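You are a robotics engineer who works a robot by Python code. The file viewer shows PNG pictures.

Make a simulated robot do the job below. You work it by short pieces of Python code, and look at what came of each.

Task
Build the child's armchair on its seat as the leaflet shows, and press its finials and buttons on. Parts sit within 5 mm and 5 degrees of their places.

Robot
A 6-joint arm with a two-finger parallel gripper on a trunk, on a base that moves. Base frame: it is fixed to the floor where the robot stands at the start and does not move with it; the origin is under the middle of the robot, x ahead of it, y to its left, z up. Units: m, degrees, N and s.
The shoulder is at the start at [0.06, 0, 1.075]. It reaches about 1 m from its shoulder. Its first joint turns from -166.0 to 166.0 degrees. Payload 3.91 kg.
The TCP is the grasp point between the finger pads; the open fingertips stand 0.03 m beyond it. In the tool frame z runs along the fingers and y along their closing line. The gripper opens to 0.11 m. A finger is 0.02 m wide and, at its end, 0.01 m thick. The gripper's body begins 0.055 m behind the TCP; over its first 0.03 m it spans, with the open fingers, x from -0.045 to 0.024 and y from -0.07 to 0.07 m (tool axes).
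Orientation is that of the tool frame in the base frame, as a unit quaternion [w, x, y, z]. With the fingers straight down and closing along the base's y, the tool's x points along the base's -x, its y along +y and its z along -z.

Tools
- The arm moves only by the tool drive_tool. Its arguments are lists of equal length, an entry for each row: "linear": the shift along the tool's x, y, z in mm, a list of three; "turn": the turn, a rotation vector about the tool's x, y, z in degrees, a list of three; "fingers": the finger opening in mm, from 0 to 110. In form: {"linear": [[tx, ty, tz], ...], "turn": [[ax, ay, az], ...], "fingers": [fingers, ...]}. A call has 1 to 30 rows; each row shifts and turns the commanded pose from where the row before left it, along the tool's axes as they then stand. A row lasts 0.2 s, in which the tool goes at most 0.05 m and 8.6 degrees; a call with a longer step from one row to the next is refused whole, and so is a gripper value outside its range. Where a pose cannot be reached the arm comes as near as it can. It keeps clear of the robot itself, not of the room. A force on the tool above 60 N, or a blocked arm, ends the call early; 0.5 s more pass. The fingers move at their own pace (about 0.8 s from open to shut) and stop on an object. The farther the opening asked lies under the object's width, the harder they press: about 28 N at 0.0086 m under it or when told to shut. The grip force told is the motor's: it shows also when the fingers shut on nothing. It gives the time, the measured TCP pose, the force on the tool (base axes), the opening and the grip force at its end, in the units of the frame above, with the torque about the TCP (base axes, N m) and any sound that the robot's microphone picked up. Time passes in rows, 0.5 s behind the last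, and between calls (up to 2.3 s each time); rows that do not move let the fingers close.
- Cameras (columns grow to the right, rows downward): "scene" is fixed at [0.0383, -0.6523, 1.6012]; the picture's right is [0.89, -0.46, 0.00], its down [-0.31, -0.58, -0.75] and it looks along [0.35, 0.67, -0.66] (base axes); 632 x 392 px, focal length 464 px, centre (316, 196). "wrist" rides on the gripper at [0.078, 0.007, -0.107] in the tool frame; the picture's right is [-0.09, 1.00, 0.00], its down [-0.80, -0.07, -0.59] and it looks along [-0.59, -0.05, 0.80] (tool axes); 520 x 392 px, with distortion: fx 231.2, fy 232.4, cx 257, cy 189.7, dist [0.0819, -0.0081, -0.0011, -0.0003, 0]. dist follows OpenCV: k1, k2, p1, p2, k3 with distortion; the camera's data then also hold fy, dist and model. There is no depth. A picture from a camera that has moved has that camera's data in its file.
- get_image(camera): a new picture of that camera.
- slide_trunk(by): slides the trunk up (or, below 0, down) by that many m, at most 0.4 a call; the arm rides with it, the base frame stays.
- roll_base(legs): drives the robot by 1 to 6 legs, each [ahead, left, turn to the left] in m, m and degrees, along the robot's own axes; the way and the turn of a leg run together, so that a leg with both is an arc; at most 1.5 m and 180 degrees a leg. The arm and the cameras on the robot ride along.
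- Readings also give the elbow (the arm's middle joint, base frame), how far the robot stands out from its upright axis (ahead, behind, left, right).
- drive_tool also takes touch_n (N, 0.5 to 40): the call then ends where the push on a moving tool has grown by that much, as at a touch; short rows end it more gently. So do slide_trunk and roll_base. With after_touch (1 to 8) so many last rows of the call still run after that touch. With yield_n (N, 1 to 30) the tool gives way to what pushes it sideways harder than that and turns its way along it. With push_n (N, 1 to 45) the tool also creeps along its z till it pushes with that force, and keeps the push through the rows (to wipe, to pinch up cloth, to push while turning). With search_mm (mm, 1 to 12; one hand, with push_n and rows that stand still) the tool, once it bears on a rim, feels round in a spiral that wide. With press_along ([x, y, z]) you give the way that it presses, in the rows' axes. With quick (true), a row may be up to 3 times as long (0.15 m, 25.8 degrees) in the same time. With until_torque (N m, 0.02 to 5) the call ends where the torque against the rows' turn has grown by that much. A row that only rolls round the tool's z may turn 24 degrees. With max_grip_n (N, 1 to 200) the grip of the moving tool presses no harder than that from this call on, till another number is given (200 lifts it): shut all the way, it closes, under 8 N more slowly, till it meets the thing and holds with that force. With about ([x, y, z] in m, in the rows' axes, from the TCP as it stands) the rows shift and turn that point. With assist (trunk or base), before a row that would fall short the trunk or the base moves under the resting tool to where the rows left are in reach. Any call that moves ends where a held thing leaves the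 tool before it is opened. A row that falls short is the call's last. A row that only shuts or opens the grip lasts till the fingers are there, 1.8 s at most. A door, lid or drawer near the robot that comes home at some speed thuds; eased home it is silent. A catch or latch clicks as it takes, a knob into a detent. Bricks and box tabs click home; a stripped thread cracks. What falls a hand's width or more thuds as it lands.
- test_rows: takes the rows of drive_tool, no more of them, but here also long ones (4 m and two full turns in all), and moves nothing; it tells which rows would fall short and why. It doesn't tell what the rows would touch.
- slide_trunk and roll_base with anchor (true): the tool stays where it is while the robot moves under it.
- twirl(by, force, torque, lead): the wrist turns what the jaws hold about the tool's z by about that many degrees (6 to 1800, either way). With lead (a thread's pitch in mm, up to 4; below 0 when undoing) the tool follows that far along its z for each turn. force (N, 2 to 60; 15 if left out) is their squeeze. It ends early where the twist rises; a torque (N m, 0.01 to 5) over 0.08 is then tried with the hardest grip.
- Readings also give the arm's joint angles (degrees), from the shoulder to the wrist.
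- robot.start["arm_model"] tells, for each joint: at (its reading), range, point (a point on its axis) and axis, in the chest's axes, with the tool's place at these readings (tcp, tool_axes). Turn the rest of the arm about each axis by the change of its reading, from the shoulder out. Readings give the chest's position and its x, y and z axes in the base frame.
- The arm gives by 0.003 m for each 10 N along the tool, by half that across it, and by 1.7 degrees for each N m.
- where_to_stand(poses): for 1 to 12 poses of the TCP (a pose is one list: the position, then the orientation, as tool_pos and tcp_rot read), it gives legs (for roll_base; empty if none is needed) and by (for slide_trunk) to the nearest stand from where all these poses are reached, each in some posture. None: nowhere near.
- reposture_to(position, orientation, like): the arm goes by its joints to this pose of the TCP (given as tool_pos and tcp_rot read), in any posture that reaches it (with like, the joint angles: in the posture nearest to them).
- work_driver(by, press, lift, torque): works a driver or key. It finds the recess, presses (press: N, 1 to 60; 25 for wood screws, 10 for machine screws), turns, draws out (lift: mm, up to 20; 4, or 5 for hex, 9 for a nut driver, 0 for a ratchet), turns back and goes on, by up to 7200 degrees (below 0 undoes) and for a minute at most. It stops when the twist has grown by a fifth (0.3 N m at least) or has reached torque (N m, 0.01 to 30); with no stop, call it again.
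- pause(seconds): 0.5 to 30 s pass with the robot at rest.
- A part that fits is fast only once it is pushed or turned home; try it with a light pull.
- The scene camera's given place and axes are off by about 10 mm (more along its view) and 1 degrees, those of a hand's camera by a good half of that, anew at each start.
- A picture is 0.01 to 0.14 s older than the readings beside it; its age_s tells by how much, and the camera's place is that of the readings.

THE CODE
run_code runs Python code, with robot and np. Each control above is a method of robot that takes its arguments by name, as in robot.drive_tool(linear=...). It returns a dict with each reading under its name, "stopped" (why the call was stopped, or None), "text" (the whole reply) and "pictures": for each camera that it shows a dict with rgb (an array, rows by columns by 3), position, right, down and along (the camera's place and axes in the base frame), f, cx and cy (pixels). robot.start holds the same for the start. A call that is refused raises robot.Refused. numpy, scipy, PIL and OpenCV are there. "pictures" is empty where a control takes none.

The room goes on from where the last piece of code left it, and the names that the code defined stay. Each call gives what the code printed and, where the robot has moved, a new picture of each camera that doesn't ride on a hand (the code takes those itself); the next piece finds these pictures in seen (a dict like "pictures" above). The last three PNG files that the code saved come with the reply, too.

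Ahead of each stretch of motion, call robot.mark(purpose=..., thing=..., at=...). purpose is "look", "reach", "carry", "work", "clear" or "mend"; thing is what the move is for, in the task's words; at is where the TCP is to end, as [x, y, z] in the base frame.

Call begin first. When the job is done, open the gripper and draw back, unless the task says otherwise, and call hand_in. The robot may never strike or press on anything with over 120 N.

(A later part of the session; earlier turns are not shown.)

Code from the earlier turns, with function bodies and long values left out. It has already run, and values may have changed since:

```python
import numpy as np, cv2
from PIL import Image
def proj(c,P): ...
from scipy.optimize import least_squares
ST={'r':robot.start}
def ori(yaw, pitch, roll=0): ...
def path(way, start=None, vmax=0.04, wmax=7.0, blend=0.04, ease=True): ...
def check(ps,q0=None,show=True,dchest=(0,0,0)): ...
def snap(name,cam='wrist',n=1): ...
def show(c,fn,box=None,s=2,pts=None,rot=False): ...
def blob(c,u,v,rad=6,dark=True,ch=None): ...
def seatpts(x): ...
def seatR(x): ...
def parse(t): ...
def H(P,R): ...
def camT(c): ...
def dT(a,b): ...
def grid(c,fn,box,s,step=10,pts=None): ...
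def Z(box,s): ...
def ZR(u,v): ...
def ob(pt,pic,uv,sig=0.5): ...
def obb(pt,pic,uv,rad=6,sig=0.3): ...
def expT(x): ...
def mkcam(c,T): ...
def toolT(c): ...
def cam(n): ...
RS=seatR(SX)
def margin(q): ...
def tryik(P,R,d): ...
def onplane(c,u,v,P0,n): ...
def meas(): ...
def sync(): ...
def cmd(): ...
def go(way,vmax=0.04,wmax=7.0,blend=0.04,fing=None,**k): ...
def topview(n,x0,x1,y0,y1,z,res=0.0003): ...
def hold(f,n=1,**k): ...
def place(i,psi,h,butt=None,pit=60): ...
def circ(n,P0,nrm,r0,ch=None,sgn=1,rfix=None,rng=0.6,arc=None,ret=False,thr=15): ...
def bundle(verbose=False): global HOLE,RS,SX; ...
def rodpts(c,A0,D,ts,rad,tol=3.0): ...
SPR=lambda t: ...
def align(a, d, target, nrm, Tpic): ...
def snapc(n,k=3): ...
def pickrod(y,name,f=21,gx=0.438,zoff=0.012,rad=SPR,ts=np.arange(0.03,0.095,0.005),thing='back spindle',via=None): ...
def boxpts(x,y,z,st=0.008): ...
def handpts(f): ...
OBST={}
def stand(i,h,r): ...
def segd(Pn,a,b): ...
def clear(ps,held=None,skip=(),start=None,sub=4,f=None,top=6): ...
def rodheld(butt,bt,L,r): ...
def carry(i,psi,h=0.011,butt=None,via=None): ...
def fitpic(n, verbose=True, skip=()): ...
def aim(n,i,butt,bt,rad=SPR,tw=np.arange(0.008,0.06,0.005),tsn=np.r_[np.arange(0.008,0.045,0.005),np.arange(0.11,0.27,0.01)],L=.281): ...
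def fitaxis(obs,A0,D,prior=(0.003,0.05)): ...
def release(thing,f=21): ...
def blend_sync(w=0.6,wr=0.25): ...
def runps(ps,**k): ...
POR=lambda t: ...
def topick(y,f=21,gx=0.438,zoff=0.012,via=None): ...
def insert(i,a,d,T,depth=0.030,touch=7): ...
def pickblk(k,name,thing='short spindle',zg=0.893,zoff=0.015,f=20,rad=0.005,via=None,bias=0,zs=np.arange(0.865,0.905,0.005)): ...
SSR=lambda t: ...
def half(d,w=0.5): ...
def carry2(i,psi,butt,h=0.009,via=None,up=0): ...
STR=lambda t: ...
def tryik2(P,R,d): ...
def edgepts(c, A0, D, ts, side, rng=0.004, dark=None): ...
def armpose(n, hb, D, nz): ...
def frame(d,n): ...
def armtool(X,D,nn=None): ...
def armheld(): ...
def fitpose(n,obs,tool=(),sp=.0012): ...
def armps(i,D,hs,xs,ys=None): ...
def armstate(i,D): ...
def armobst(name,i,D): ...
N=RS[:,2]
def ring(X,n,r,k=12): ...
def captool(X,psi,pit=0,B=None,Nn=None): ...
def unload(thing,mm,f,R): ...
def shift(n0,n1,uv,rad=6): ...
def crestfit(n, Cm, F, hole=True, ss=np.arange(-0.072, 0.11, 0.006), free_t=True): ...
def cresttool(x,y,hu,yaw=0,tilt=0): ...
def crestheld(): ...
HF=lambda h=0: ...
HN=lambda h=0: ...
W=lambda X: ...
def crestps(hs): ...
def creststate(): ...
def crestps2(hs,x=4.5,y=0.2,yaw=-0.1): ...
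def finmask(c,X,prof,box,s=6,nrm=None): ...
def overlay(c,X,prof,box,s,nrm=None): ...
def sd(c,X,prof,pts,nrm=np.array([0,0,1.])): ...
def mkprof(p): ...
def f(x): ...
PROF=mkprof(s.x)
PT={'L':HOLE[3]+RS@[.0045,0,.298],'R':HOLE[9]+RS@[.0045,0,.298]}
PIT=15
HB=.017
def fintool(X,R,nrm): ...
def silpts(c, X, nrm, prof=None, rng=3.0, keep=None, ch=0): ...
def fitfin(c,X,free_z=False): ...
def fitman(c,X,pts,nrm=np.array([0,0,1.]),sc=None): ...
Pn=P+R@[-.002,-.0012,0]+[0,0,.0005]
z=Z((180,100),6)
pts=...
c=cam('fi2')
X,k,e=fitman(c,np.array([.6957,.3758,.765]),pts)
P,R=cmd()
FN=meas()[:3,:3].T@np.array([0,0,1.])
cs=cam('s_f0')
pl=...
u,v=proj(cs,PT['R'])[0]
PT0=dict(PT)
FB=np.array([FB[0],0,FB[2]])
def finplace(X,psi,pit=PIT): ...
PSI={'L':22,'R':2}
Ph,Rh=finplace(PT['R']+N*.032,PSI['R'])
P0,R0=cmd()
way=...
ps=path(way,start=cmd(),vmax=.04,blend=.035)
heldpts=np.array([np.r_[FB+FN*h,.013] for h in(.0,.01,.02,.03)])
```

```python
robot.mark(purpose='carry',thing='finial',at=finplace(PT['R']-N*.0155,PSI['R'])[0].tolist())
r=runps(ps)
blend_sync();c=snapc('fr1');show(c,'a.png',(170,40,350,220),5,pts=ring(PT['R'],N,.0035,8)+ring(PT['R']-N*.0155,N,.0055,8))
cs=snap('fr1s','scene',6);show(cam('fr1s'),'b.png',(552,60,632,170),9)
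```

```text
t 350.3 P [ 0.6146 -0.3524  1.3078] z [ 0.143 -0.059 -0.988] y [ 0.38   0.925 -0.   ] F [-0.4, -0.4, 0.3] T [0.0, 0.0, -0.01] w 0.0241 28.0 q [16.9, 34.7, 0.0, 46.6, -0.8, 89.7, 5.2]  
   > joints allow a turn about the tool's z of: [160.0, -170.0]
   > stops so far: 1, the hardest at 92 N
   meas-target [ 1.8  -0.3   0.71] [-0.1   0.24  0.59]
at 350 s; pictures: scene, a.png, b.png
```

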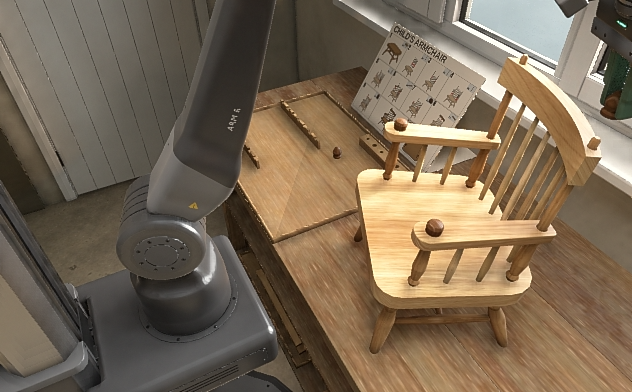

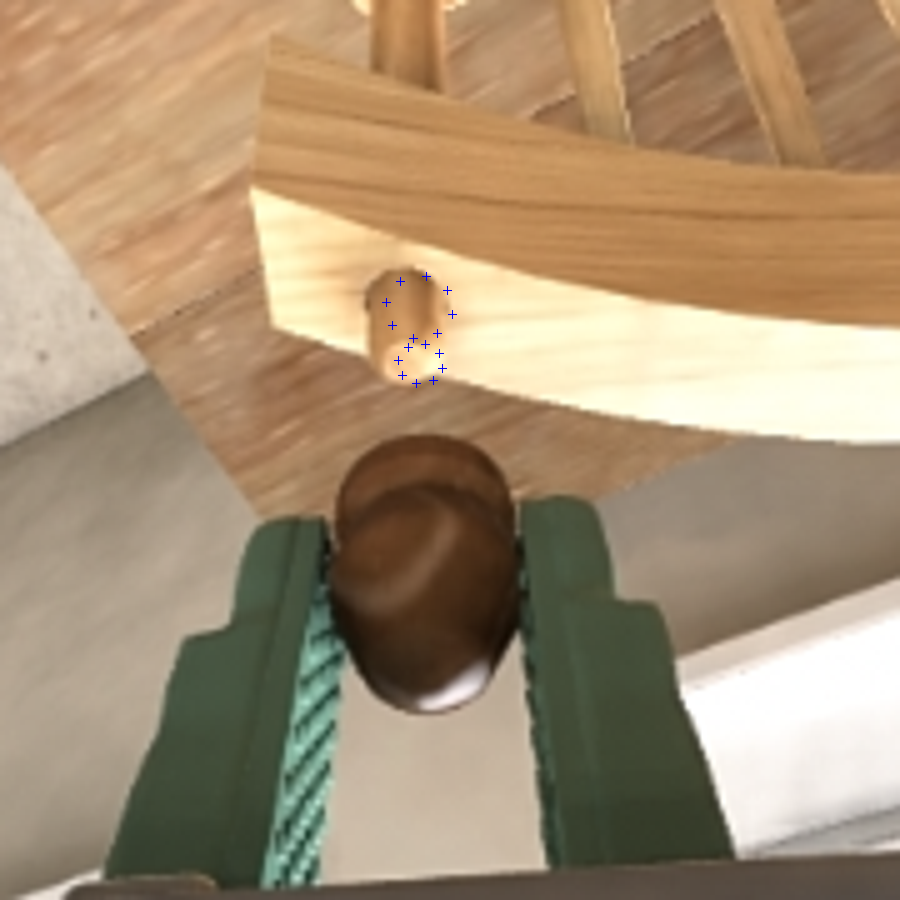

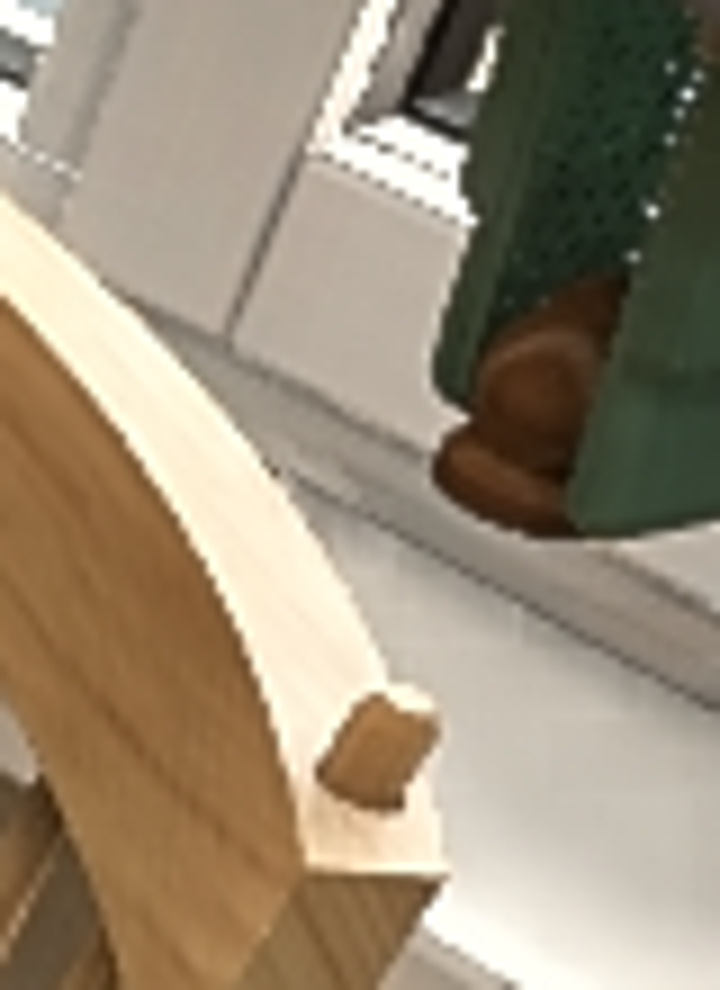

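```python
TEN=[(-15.5,6),(-4,6),(0,3.8)]
def ov2(c,items,box,s):
    im=np.array(Image.fromarray(c['rgb']).crop(box).resize(((box[2]-box[0])*s,(box[3]-box[1])*s),Image.BICUBIC))
    for X,prof,nrm in items:
        m=finmask(c,X,prof,np.array(box),s,nrm);cs_,_=cv2.findContours((m>127).astype(np.uint8),cv2.RETR_EXTERNAL,cv2.CHAIN_APPROX_NONE);cv2.drawContours(im,cs_,-1,(0,120,255),1)
    return im
P,R=cmd();it=[(PT['R'],TEN,N),(P+R@FB,PROF,R@FN)]
Image.fromarray(ov2(cam('fr1'),it,(222,85,286,190),10)).save('a.png')
Image.fromarray(ov2(cam('fr1s'),it,(578,85,632,156),15)).save('b.png')
print(dT(meas(),ST['cmd']))
```

```text
(array([ 0.72, -0.12,  0.29]), array([-0.08,  0.18,  0.44]))
at 350 s; pictures: a.png, b.png
```

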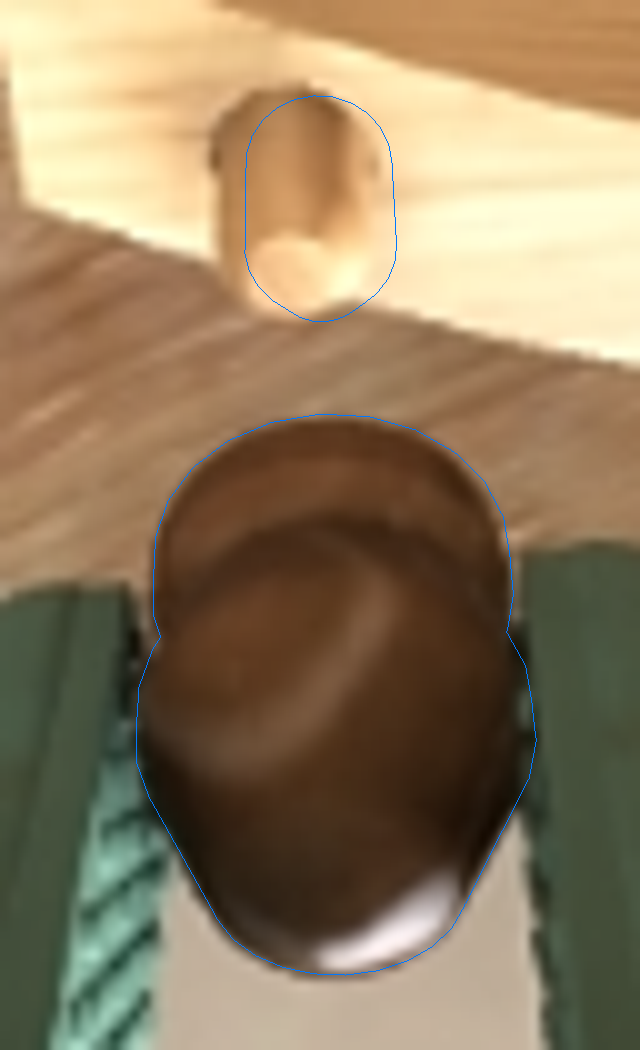

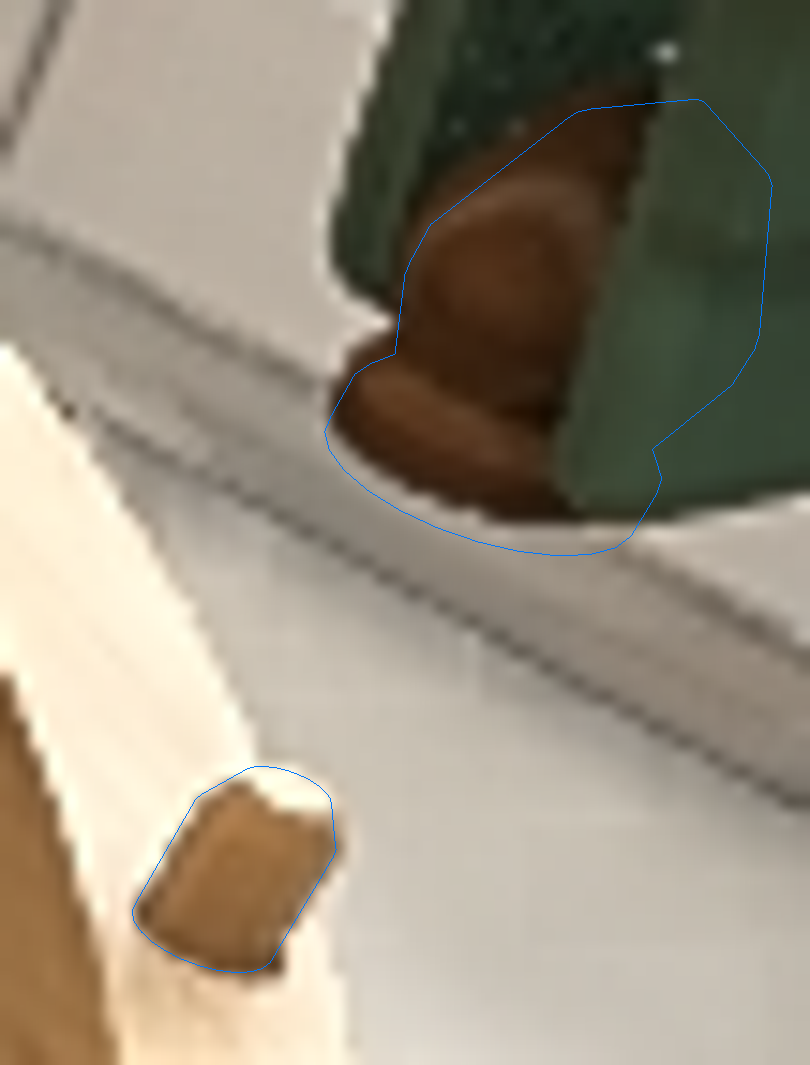

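```python
def jac(c,X): return np.stack([(proj(c,X+RS[:,k]*.001)[0]-proj(c,X)[0]) for k in range(3)],1)
def reloff(cw,cs,XT,XF,wt,wf,st,sf):
    # unknown (seat axes, mm): hand, tenon, finial in hand
    Jwt,Jwf,Jst,Jsf=jac(cw,XT),jac(cw,XF),jac(cs,XT),jac(cs,XF)
    def f(x):
        h,t,g=x[:3],x[3:6],x[6:9]
        return np.r_[(Jwt@(t-h)-wt)/.4,(Jwf@g-wf)/.3,(Jst@t+x[9:]-st)/.3,(Jsf@(h+g)+x[9:]-sf)/.3,h/2,t/[2,2,1],g/[1,.3,1],x[9:]/1.]
    s=least_squares(f,np.zeros(11));x=s.x;print('hand',x[:3].round(1),'tenon',x[3:6].round(1),'in hand',x[6:9].round(1),'res',s.fun[:8].round(1));return x[3:6]-x[:3]-x[6:9]
cw,cs=cam('fr1'),cam('fr1s');XF=P+R@FB
wt=np.array(Z((222,85),10)(293,277))-proj(cw,PT['R'])[0];print(wt)
d=reloff(cw,cs,PT['R'],XF,wt,np.array([-.2,.2]),np.array([.3,.2]),np.array([-.1,-2.1]));print(d)
```

```text
[-2.7919 -0.1201]
hand [-0.4  1.3  1.5] tenon [ 0.3 -0.9 -0.1] in hand [-0.  -0.1  0.3] res [ 0.1 -0.3  0.2  0.2  0.4 -0.1 -0.3  0.2]
[ 0.7739 -2.0716 -1.9285]
at 350 s; pictures: none, as the robot has not moved
```

```python
NP=RS@np.array([np.sin(np.radians(1.3)),0,np.cos(np.radians(1.3))])
XT=PT['R']+RS@d/1000
def finps(XT,s_,hs,pit=13.7): return [(*finplace(XT+NP*h/1000,PSI[s_],pit),0) for h in hs]
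ps=finps(XT,'R',[28,21,14,9,5,2.5,0,-2.5,-5,-7.5,-10,-12,-14,-16,-18,-20])
r=runps(ps,touch_n=5)
def finstate(XT):
    m=meas();print('base rel. tenon tip',(RS.T@(m[:3,:3]@FB+m[:3,3]-XT)*1000).round(1))
finstate(PT['R'])
c=snapc('fr2');show(c,'a.png',(170,60,350,220),5)
cs=snap('fr2s','scene',6);show(cam('fr2s'),'b.png',(552,90,632,180),10)
```

```text
t 354.1 P [ 0.6101 -0.3509  1.2586] z [ 0.126 -0.054 -0.991] y [ 0.385  0.923 -0.001] F [0.0, -0.4, 1.6] T [-0.09, -0.03, 0.03] w 0.0241 28.1 q [16.9, 34.9, 0.0, 53.8, -0.8, 83.4, 5.8] STOP stopped in row 16: the force on the tool changed by as much as was asked; the commanded pose now lies on the row's line, as far along as the tool got
   > joints allow a turn about the tool's z of: [160.0, -170.0]
   > heard: snap
   > stops so far: 1, the hardest at 92 N
   > stopped in row 16: the force on the tool changed by as much as was asked; the commanded pose now lies on the row's line, as far along as the tool got
   meas-target [2.   1.61 6.33] [-0.23  0.01  0.13]
base rel. tenon tip [  0.9   0.1 -15.5]
at 354 s; pictures: scene, a.png, b.png
```

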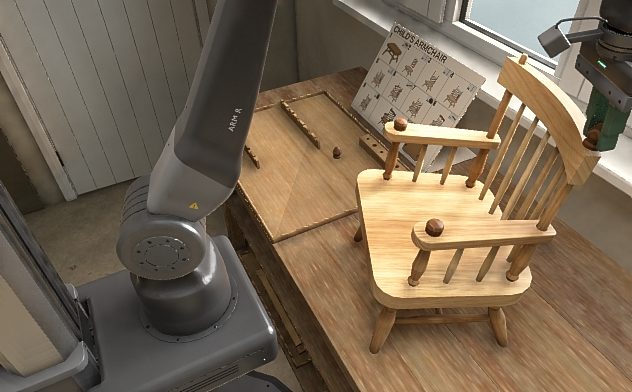

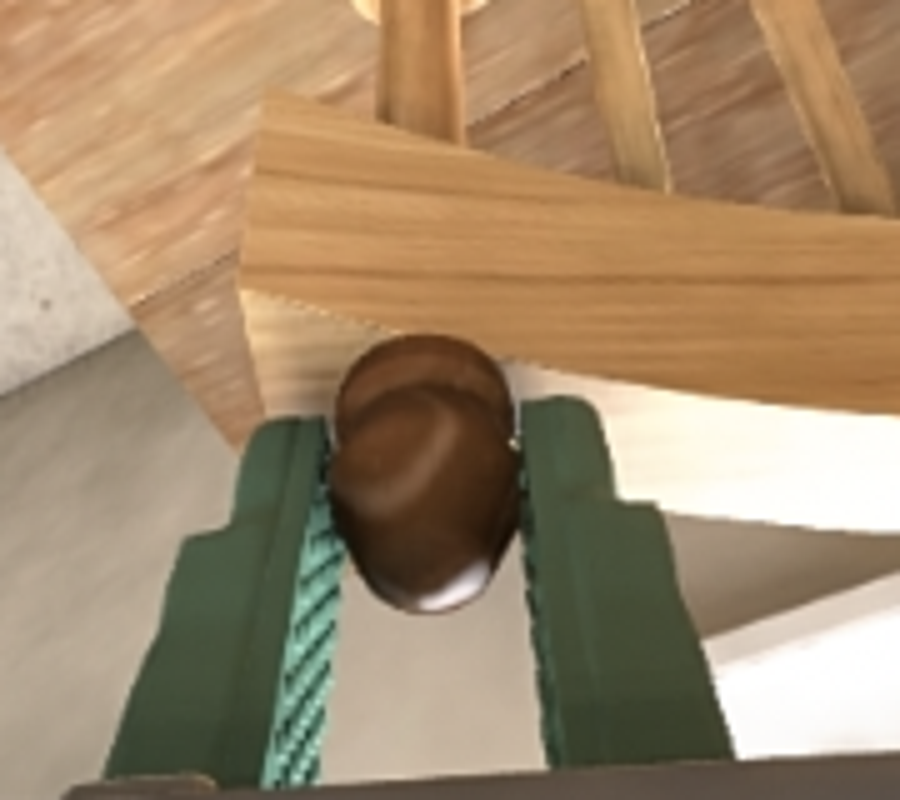

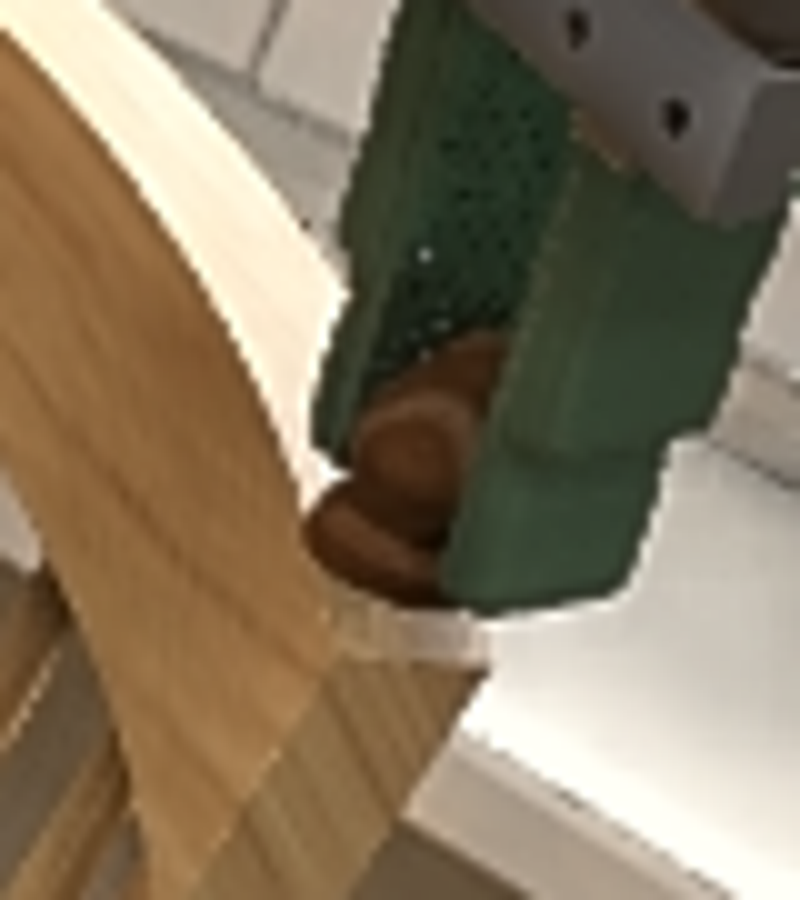

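```python
r=release('finial',40)
FP2=np.array([.5998,.3200,.765]);RG2=ori(10,PIT);PG2=fintool(FP2,RG2,np.array([0,0,1.]))
OBST['finR']=(PT['R']-N*.005,PT['R']+N*.008,.0135)
P0,R0=cmd()
way=[(P0+NP*.036+RS@[-.003,0,0],R0,40),(P0+NP*.04+RS@[-.06,.045,0],ori(-15,11),40),(np.array([.585,-.02,1.235]),ori(0,13),42),(np.array([.59,.18,1.08]),RG2,44),(PG2-RG2[:,2]*.05,RG2,44)]
ps=path(way,start=cmd(),vmax=.04,blend=.02)
o=check(ps);clear(ps,f=40,top=8);print(PG2)
```

```text
t 354.9 P [ 0.6104 -0.3512  1.2587] z [ 0.126 -0.054 -0.991] y [ 0.385  0.923 -0.001] F [0.7, -0.2, 0.4] T [0.0, -0.06, 0.02] w 0.0399 0.2 q [16.9, 35.0, 0.0, 53.6, -0.8, 83.5, 5.8]  
   > mean force: [-0.14, -0.2, -0.25]
   > joints allow a turn about the tool's z of: [160.0, -170.0]
   > stops so far: 1, the hardest at 92 N
[[ 17.  35.  51.  -1.  86.   6.   0.]
 [ 15.  32.  53.  -1.  87.   5.   0.]
 [ 12.  27.  59.  -1.  83.   4.   0.]
 [  8.  24.  64.  -1.  81.   5.   0.]
 [  4.  23.  67.  -2.  78.   7.   0.]
 [ -0.  23.  69.  -2.  76.  10.   0.]
 [ -5.  22.  71.  -3.  74.  12.   0.]
 [ -9.  23.  73.  -3.  72.  15.   0.]
 [-14.  23.  74.  -4.  71.  17.   0.]
 [-18.  24.  74.  -4.  69.  19.   0.]
 [-21.  26.  76.  -5.  66.  22.   0.]
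 [-24.  28.  77.  -6.  63.  24.   0.]
 [-28.  30.  77.  -6.  60.  26.   0.]
 [-30.  33.  78.  -7.  57.  28.   0.]
 [-33.  36.  77.  -8.  54.  30.   0.]
 [-36.  39.  76.  -9.  51.  31.   0.]
 [-38.  43.  75.  -9.  49.  33.   0.]
 [-40.  46.  75. -10.  46.  36.   0.]
 [-41.  50.  74. -12.  43.  39.   0.]
 [-43.  54.  73. -13.  41.  41.   0.]
 [-44.  59.  71. -14.  39.  44.   0.]
 [-46.  63.  68. -15.  37.  46.   0.]
 [-47.  67.  65. -16.  36.  49.   0.]
 [-48.  70.  63. -16.  36.  50.   0.]]
clear: finger-finR 5@1, finger-cr7 11@0, finger-cr6 13@0, finger-tenR 14@0, finger-h9 14@0, finger-cr5 16@0, finger-crl7 36@0, finger-crl6 37@0
[0.5942 0.319  0.8033]
at 355 s; pictures: scene
```

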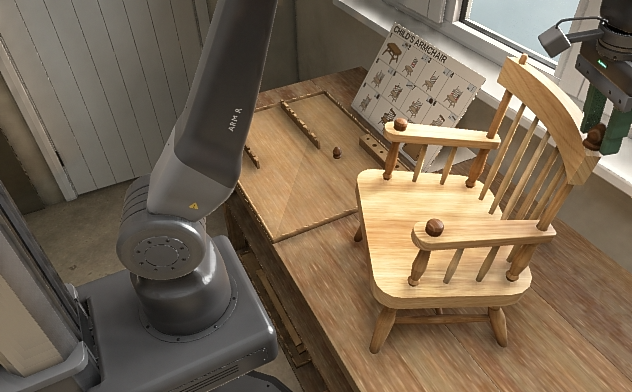

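```python
way=[(P0+NP*.040+RS@[-.014,0,0],R0,40),(P0+NP*.044+RS@[-.065,.04,0],ori(-15,11),40),(np.array([.585,-.02,1.235]),ori(0,13),42),(np.array([.59,.18,1.08]),RG2,44),(PG2-RG2[:,2]*.05,RG2,44)]
ps=path(way,start=cmd(),vmax=.04,blend=.02);clear(ps,f=40,top=4)
robot.mark(purpose='reach',thing='finial',at=PG2.tolist())
r=runps(ps)
blend_sync();c=snapc('fj0');o=fitfin(c,FP2);print(o)
Image.fromarray(overlay(c,o[0],PROF,(218,96,288,166),12)).save('a.png')
cs=snap('s_f1','scene',6);show(cs,'b.png',(400,20,632,260),4);show(c,'c.png',None,2)
```

```text
clear: finger-finR 6@0, finger-cr7 11@0, finger-cr6 13@0, finger-tenR 13@0
t 360.9 P [0.5817 0.3157 0.8509] z [ 0.255  0.043 -0.966] y [-0.176  0.984 -0.003] F [-0.2, -0.1, 0.8] T [0.04, 0.01, 0.0] w 0.0428 0.0 q [-47.5, 69.3, 0.0, 64.3, -16.0, 35.3, 49.5]  
   > joints allow a turn about the tool's z of: [120.0, -220.0]
   > stops so far: 1, the hardest at 92 N
   meas-target [-0.42 -1.43 -0.69] [-0.17  0.01  0.12]
(array([0.5996, 0.3198, 0.765 ]), 58, np.float64(0.23), np.float64(0.2))
at 361 s; pictures: scene, a.png, b.png, c.png
```

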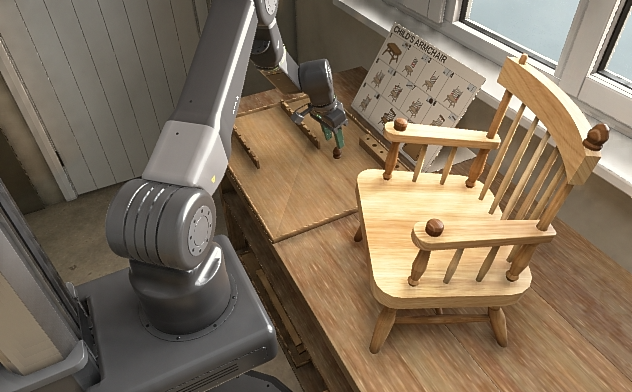

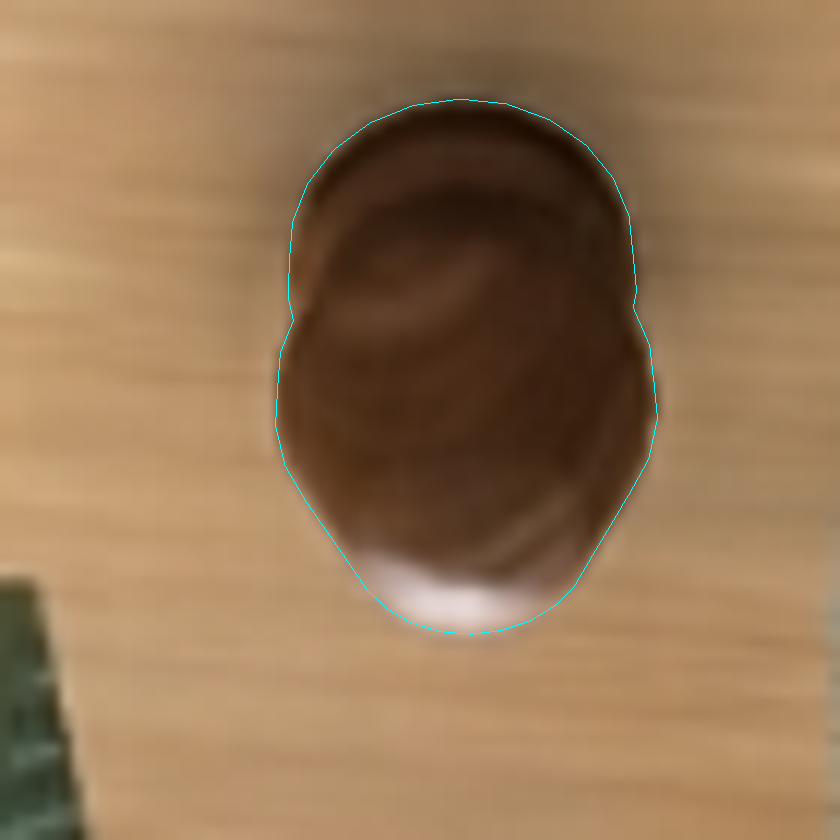

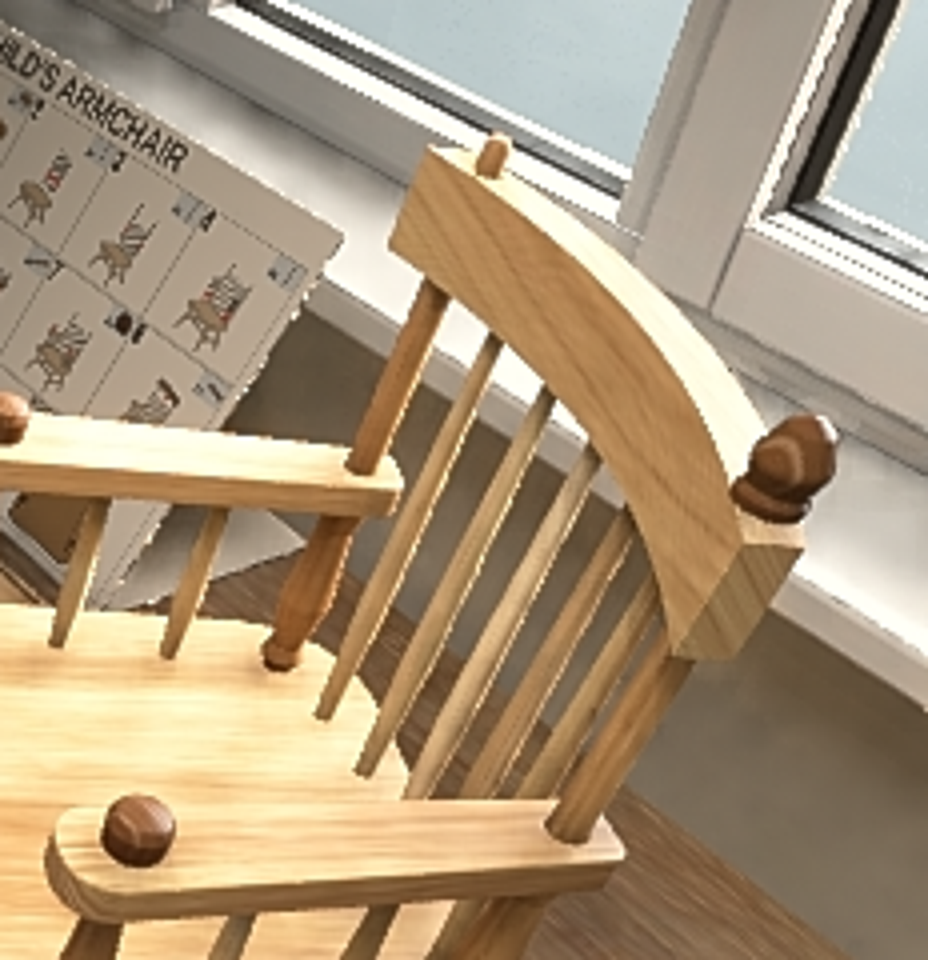

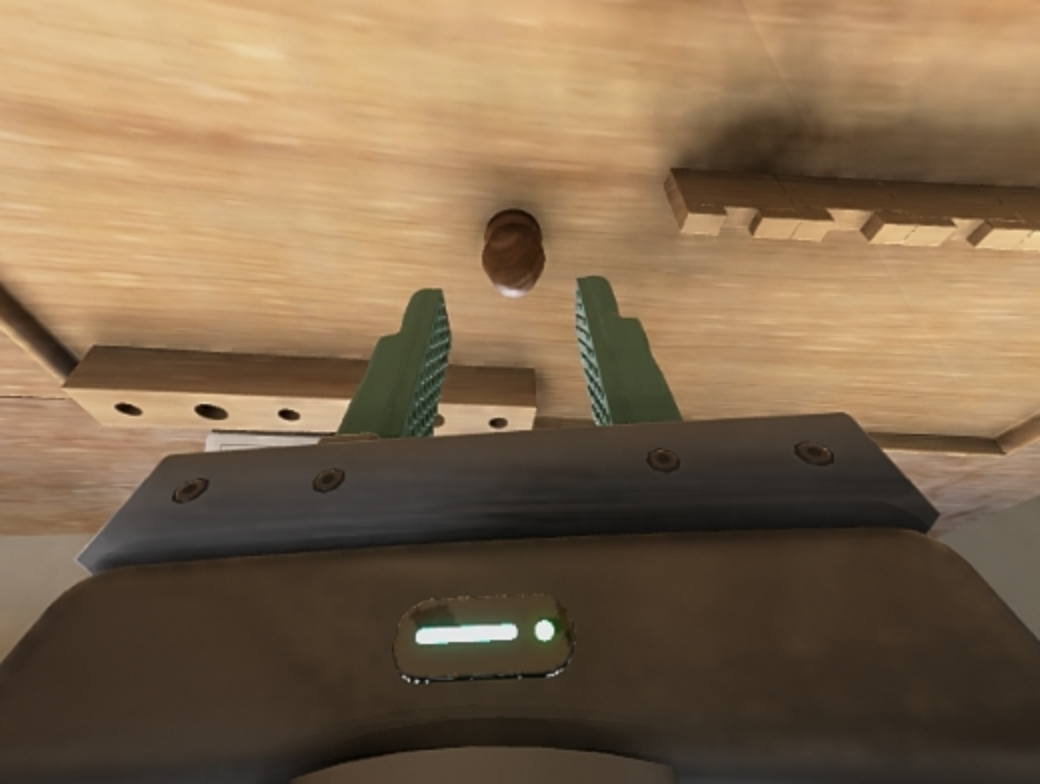

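```python
FP2n=o[0];PG2=fintool(FP2n,RG2,np.array([0,0,1.]))
ps=path([(PG2,RG2,39)],start=cmd(),vmax=.008,blend=.008)
r=runps(ps,touch_n=8)
c=snapc('fj1');o1=fitfin(c,FP2n);P,R=cmd();bt=R.T@(o1[0]+[0,0,HB]-P)*1000;print(o1,'belly in tool',bt)
if not r['stopped'] and abs(bt[0])<3.5 and abs(bt[1])<2:
    r=hold(0,2)
    c=snapc('fj2')
show(c,'a.png',(180,100,340,230),6)
```

```text
t 363.4 P [0.5919 0.3168 0.8021] z [ 0.253  0.04  -0.967] y [-0.176  0.984 -0.005] F [0.5, 0.4, 0.3] T [-0.01, 0.0, -0.01] w 0.0399 0.1 q [-46.9, 75.3, 0.0, 59.9, -16.4, 34.0, 49.4]  
   > joints allow a turn about the tool's z of: [120.0, -220.0]
   > stops so far: 1, the hardest at 92 N
   meas-target [-2.57 -1.26 -1.02] [-0.38  0.17  0.11]
(array([0.6014, 0.3198, 0.765 ]), 73, np.float64(0.19), np.float64(0.12)) belly in tool [-1.7254 -0.3348 22.4623]
t 364.3 P [0.5908 0.3181 0.8029] z [ 0.257  0.046 -0.965] y [-0.175  0.985  0.001] F [0.5, -0.3, -0.6] T [-0.01, -0.01, 0.0] w 0.0245 28.2 q [-46.9, 75.2, 0.0, 60.3, -16.4, 33.3, 49.6]  
   > mean force: [-0.39, 0.02, 0.07]
   > joints allow a turn about the tool's z of: [120.0, -220.0]
   > stops so far: 1, the hardest at 92 N
at 364 s; pictures: scene, a.png
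```

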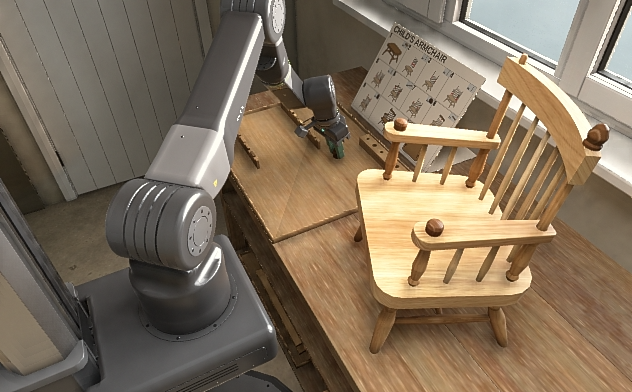

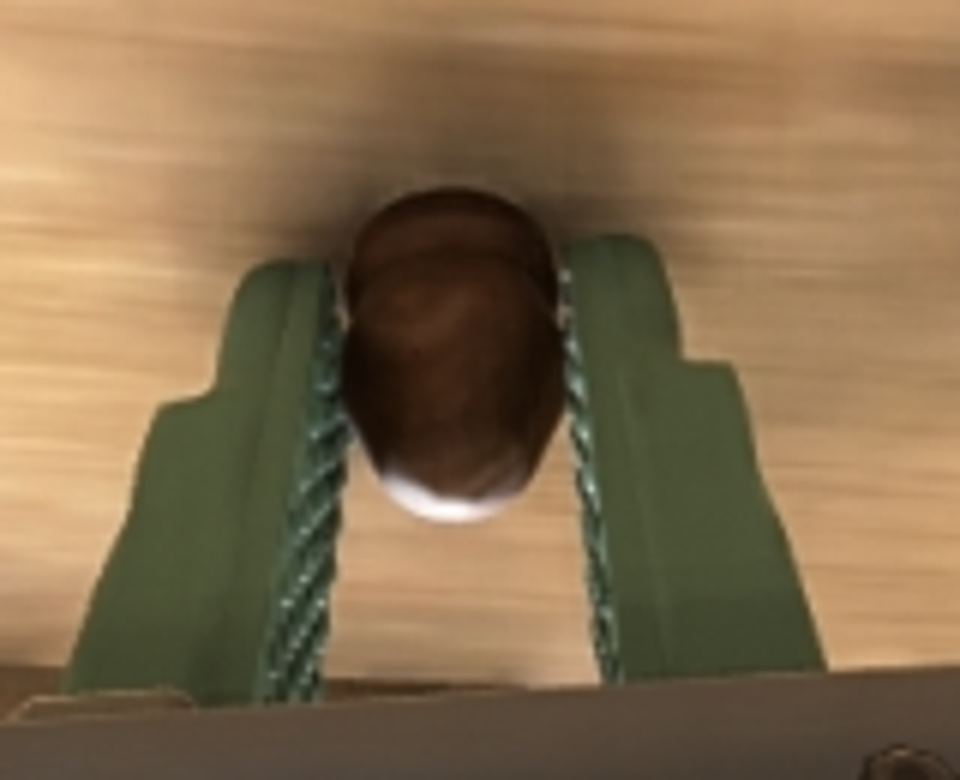

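```python
z=Z((180,100),6);pts=[z(*p) for p in[(450,186),(395,198),(360,232),(347,275),(343,370),(353,430),(378,478),(410,508),(455,521),(503,505),(533,472),(560,410),(558,280),(546,235),(508,198)]]
c=cam('fj2');X,k,e=fitman(c,o1[0],pts);print(X,k,e)
P,R=cmd();FB=R.T@(X-P);print(FB*1000);FB[1]=0;FN=meas()[:3,:3].T@np.array([0,0,1.]);print(FN)
cs=cam('s_f1');Image.fromarray(ov2(cs,[(PT['L'],TEN,N)],(508,42,538,72),24)).save('a.png')
Ph,Rh=finplace(PT['L']+N*.032,PSI['L'],13.7)
way=[(P+[0,-.004,.06],R,0),(np.array([.62,.19,1.12]),ori(6,12),0),(Ph+[-.03,.09,.005],Rh,0),(Ph,Rh,0)]
ps=path(way,start=cmd(),vmax=.04,blend=.035)
heldpts=np.array([np.r_[FB+FN*h,.013] for h in(.0,.01,.02,.03)])
o=check(ps);clear(ps,held=heldpts,f=25,top=8);print(Ph)
```

```text
[0.6008 0.3199 0.7667] -2.8 0.32
[ 2.8375 -0.1252 37.0397]
[-0.2593 -0.0001 -0.9658]
[[-47.  73.  61. -16.  35.  49.   0.]
 [-46.  69.  63. -15.  37.  47.   0.]
 [-45.  65.  64. -13.  40.  45.   0.]
 [-44.  61.  66. -12.  42.  43.   0.]
 [-43.  57.  67. -11.  45.  41.   0.]
 [-41.  54.  67. -10.  49.  39.   0.]
 [-40.  50.  67.  -9.  52.  37.   0.]
 [-38.  47.  66.  -8.  56.  35.   0.]
 [-37.  44.  65.  -7.  60.  33.   0.]
 [-34.  42.  63.  -6.  64.  31.   0.]
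 [-31.  41.  62.  -5.  67.  29.   0.]
 [-28.  39.  60.  -4.  71.  26.   0.]
 [-25.  38.  57.  -3.  75.  24.   0.]
 [-22.  38.  54.  -2.  79.  22.   0.]
 [-19.  38.  50.  -2.  83.  20.   0.]
 [-16.  38.  45.  -1.  88.  18.   0.]
 [-13.  39.  41.  -0.  92.  16.   0.]
 [ -9.  41.  37.   0.  94.  12.   0.]
 [ -6.  42.  34.   1.  95.   9.   0.]
 [ -4.  44.  32.   1.  96.   7.   0.]]
clear: held-tray -1@0, finger-tray 17@0, held-tenL 18@19, held-h3 19@19, held-cr0 33@19, held-cr1 34@19, finger-tenL 37@19, finger-h3 39@19
[ 0.7171 -0.1261  1.3042]
at 364 s; pictures: a.png
```

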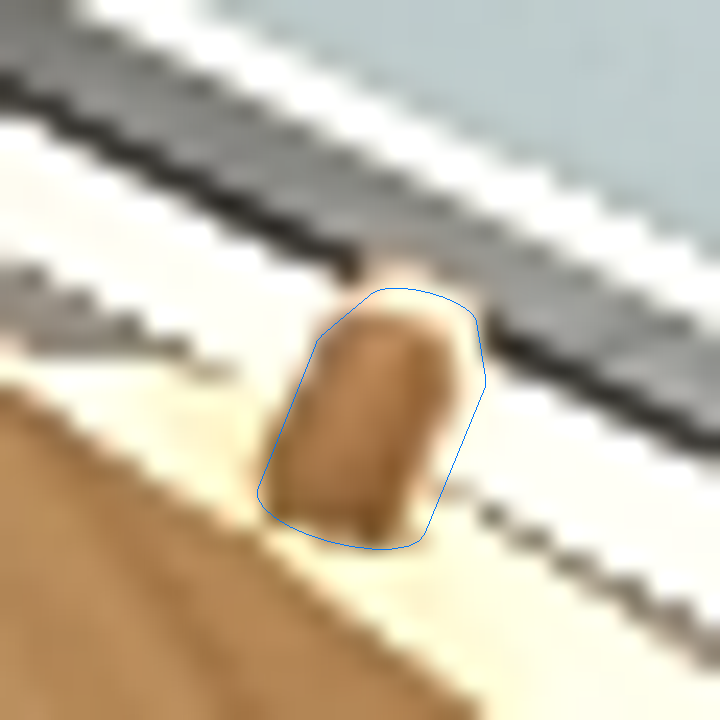

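```python
o_=c['position'];Xb=o_+(X-o_)*(0.7656-o_[2])/(X[2]-o_[2]);FB=R.T@(Xb-P);print(FB*1000);FB[1]=0
Xn=onplane(cs,*Z((508,42),24)(403,290),PT0['L'],N);print((RS.T@(Xn-PT0['L'])*1000).round(1));PT['L']=Xn
Ph,Rh=finplace(PT['L']+N*.032,PSI['L'],13.7)
way=[(P+[0,-.004,.06],R,0),(np.array([.62,.19,1.12]),ori(6,12),0),(Ph+[-.03,.09,.005],Rh,0),(Ph,Rh,0)]
ps=path(way,start=cmd(),vmax=.04,blend=.035)
robot.mark(purpose='carry',thing='finial',at=finplace(PT['L']-N*.0155,PSI['L'],13.7)[0].tolist())
r=runps(ps)
blend_sync();c=snapc('fl1');cs=snap('fl1s','scene',8)
P,R=cmd();it=[(PT['L'],TEN,N),(P+R@FB,PROF,R@FN)]
Image.fromarray(ov2(cam('fl1'),it,(222,85,286,195),10)).save('a.png')
Image.fromarray(ov2(cam('fl1s'),it,(508,10,552,70),17)).save('b.png')
print(dT(meas(),ST['cmd']))
```

```text
[ 2.1839 -0.1921 38.3934]
[3.3 5.8 0. ]
t 369.4 P [ 0.7148 -0.1195  1.3064] z [ 0.144  0.026 -0.989] y [0.05  0.998 0.034] F [-1.0, 0.4, -0.5] T [-0.01, 0.02, 0.0] w 0.0245 28.4 q [-4.6, 43.4, 0.0, 32.0, 1.0, 96.1, 7.6]  
   > joints allow a turn about the tool's z of: [160.0, -180.0]
   > stops so far: 1, the hardest at 92 N
   meas-target [-3.29  2.43  1.47] [-0.23  0.03  0.2 ]
(array([-1.32,  0.97,  0.59]), array([-0.17,  0.02,  0.15]))
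at 369 s; pictures: scene, a.png, b.png
```

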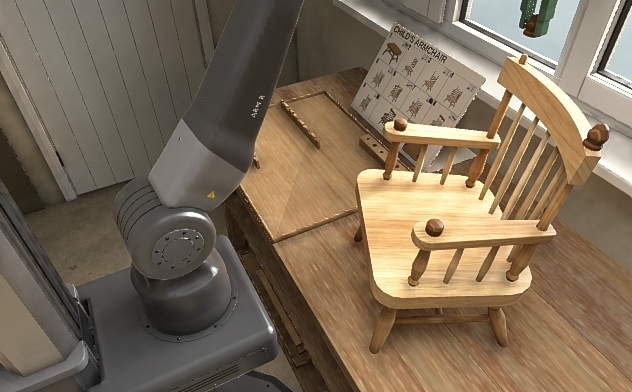

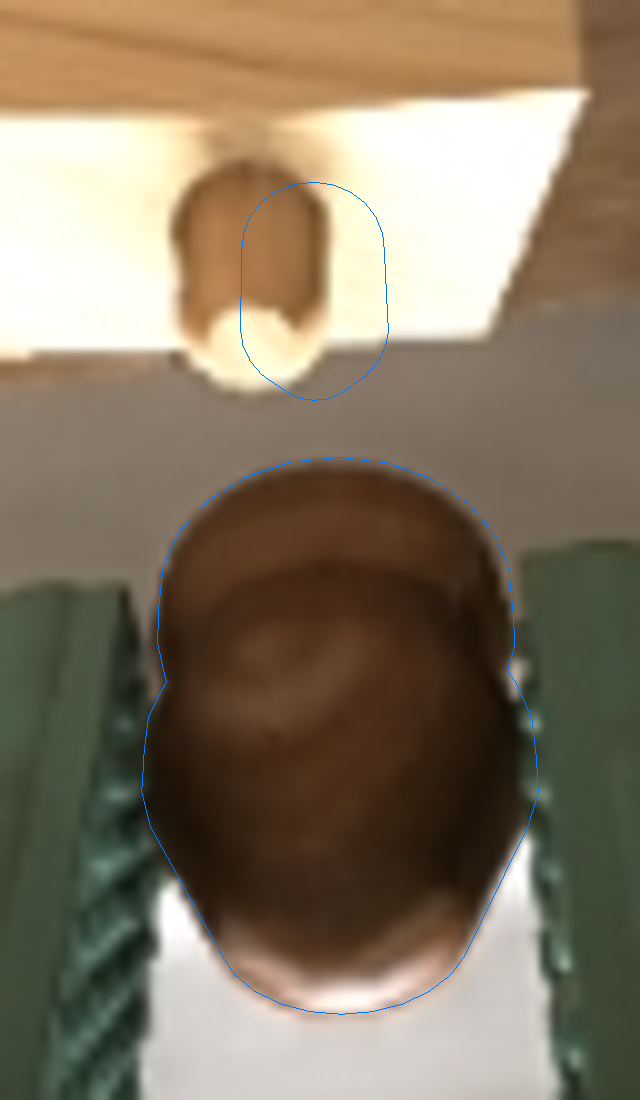

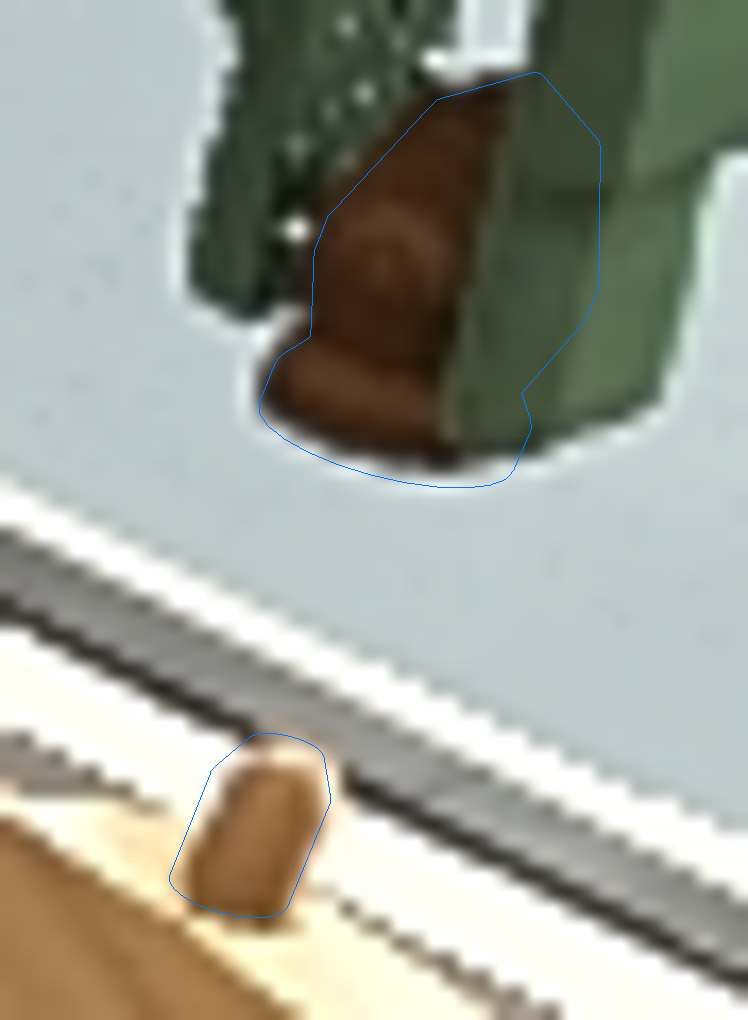

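```python
cw,cs=cam('fl1'),cam('fl1s');XF=P+R@FB
wt=np.array(Z((222,85),10)(252,346))-proj(cw,PT['L'])[0];print(wt)
d=reloff(cw,cs,PT['L'],XF,wt,np.array([-.3,.1]),np.array([.55,.3]),np.array([-.1,-.9]));print(d)
print((RS.T@(onplane(cw,*Z((222,85),10)(252,346),PT['L'],N)-PT['L'])*1000).round(1))
```

```text
[-6.2489 -1.2555]
hand [-0.   2.6  0.3] tenon [ 0.2 -2.5  0.1] in hand [ 0.4 -0.1 -0.2] res [ 0.5 -0.3  0.1  0.3  0.7  0.  -0.7  0.1]
[-0.0822 -4.9125  0.0461]
[ 0.3 -5.1  0. ]
at 369 s; pictures: none, as the robot has not moved
```

```python
XT=PT['L']+RS@np.array([0.1,-5.0,0])/1000
ps=finps(XT,'L',[28,21,14,9,5,2.5,0,-2.5,-5,-7.5,-10,-12,-14,-16,-18,-20,-21.5])
r=runps(ps,touch_n=5)
finstate(XT)
c=snapc('fl2');show(c,'a.png',(170,60,350,220),5)
cs=snap('fl2s','scene',6);show(cam('fl2s'),'b.png',(490,20,560,100),11)
```

```text
t 373.4 P [ 0.7111 -0.1266  1.2587] z [ 0.144  0.034 -0.989] y [0.047 0.998 0.041] F [-0.1, 0.8, 0.0] T [0.17, -0.02, -0.02] w 0.0245 27.6 q [-4.1, 42.5, 0.0, 41.1, 1.3, 87.9, 7.0] STOP stopped in row 16: the force on the tool changed by as much as was asked; the commanded pose now lies on the row's line, as far along as the tool got
   > joints allow a turn about the tool's z of: [160.0, -180.0]
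   > heard: snap
   > stops so far: 1, the hardest at 92 N
   > stopped in row 16: the force on the tool changed by as much as was asked; the commanded pose now lies on the row's line, as far along as the tool got
   meas-target [ 1.51 -1.42  6.22] [ 0.12 -0.02  0.26]
base rel. tenon tip [  0.8  -0.6 -15.1]
at 373 s; pictures: scene, a.png, b.png
```

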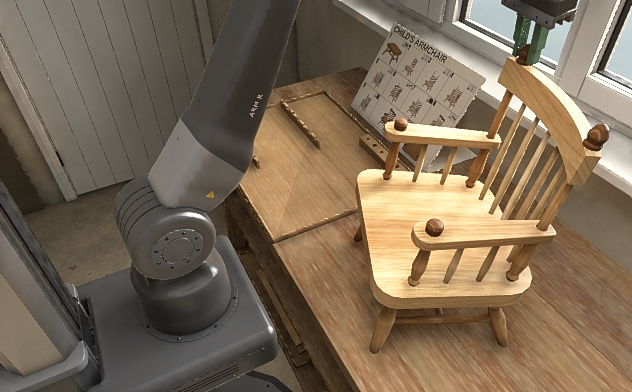

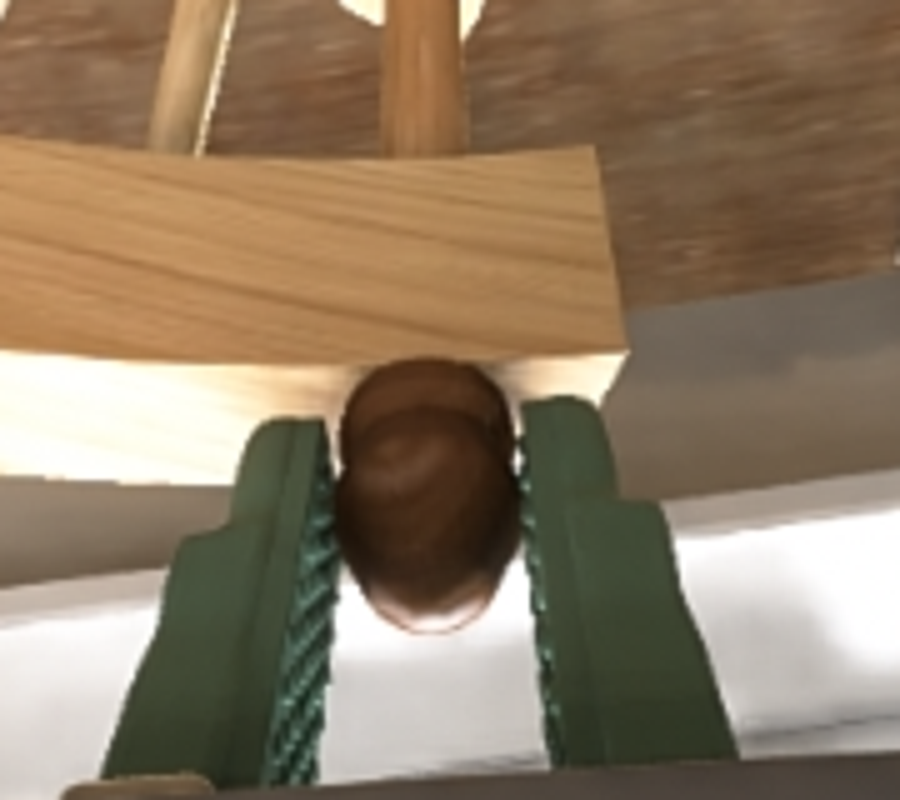

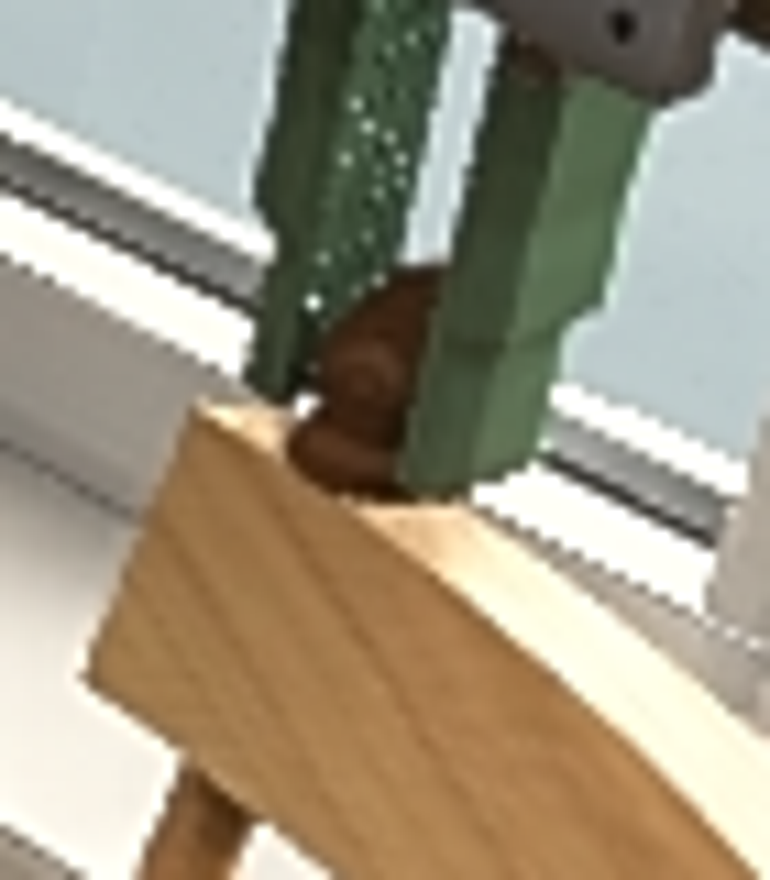

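```python
r=release('finial',42)
OBST['finL']=(XT-N*.005,XT+N*.008,.0135)
P0,R0=cmd();PE=np.array([.42,-.06,1.36]);RE=ori(-28,26)
way=[(P0+NP*.040-R0[:,0]*(-.014),R0,42),(P0+NP*.05+R0[:,0]*.07,ori(-8,13),50),(PE,RE,70)]
ps=path(way,start=cmd(),vmax=.04,blend=.02)
o=check(ps);clear(ps,f=42,top=5);print(R0[:,0])
```

```text
t 374.2 P [ 0.711  -0.127   1.2589] z [ 0.144  0.034 -0.989] y [0.047 0.998 0.041] F [-0.1, 0.3, 0.4] T [-0.01, -0.01, -0.02] w 0.0426 0.1 q [-4.1, 42.5, 0.0, 41.0, 1.4, 87.9, 7.0]  
   > mean force: [0.3, 0.18, 0.15]
   > joints allow a turn about the tool's z of: [160.0, -180.0]
   > stops so far: 1, the hardest at 92 N
[[ -4.  42.  40.   1.  90.   7.   0.]
 [ -5.  37.  44.  -0.  89.   9.   0.]
 [ -6.  30.  55.  -3.  82.  14.   0.]
 [ -9.  24.  63.  -5.  78.  20.   0.]
 [-11.  19.  70.  -8.  76.  26.   0.]
 [-14.  14.  75. -11.  75.  33.   0.]
 [-18.   9.  80. -14.  75.  40.   0.]
 [-22.   4.  85. -17.  76.  47.   0.]
 [-28.  -1.  88. -21.  78.  56.   0.]
 [-31.  -3.  90. -22.  80.  60.   0.]]
clear: finger-finL 6@0, finger-cr1 10@0, finger-cr0 12@0, finger-h3 12@0, finger-cr2 12@0
[-0.9882  0.057  -0.1421]
at 374 s; pictures: scene
```

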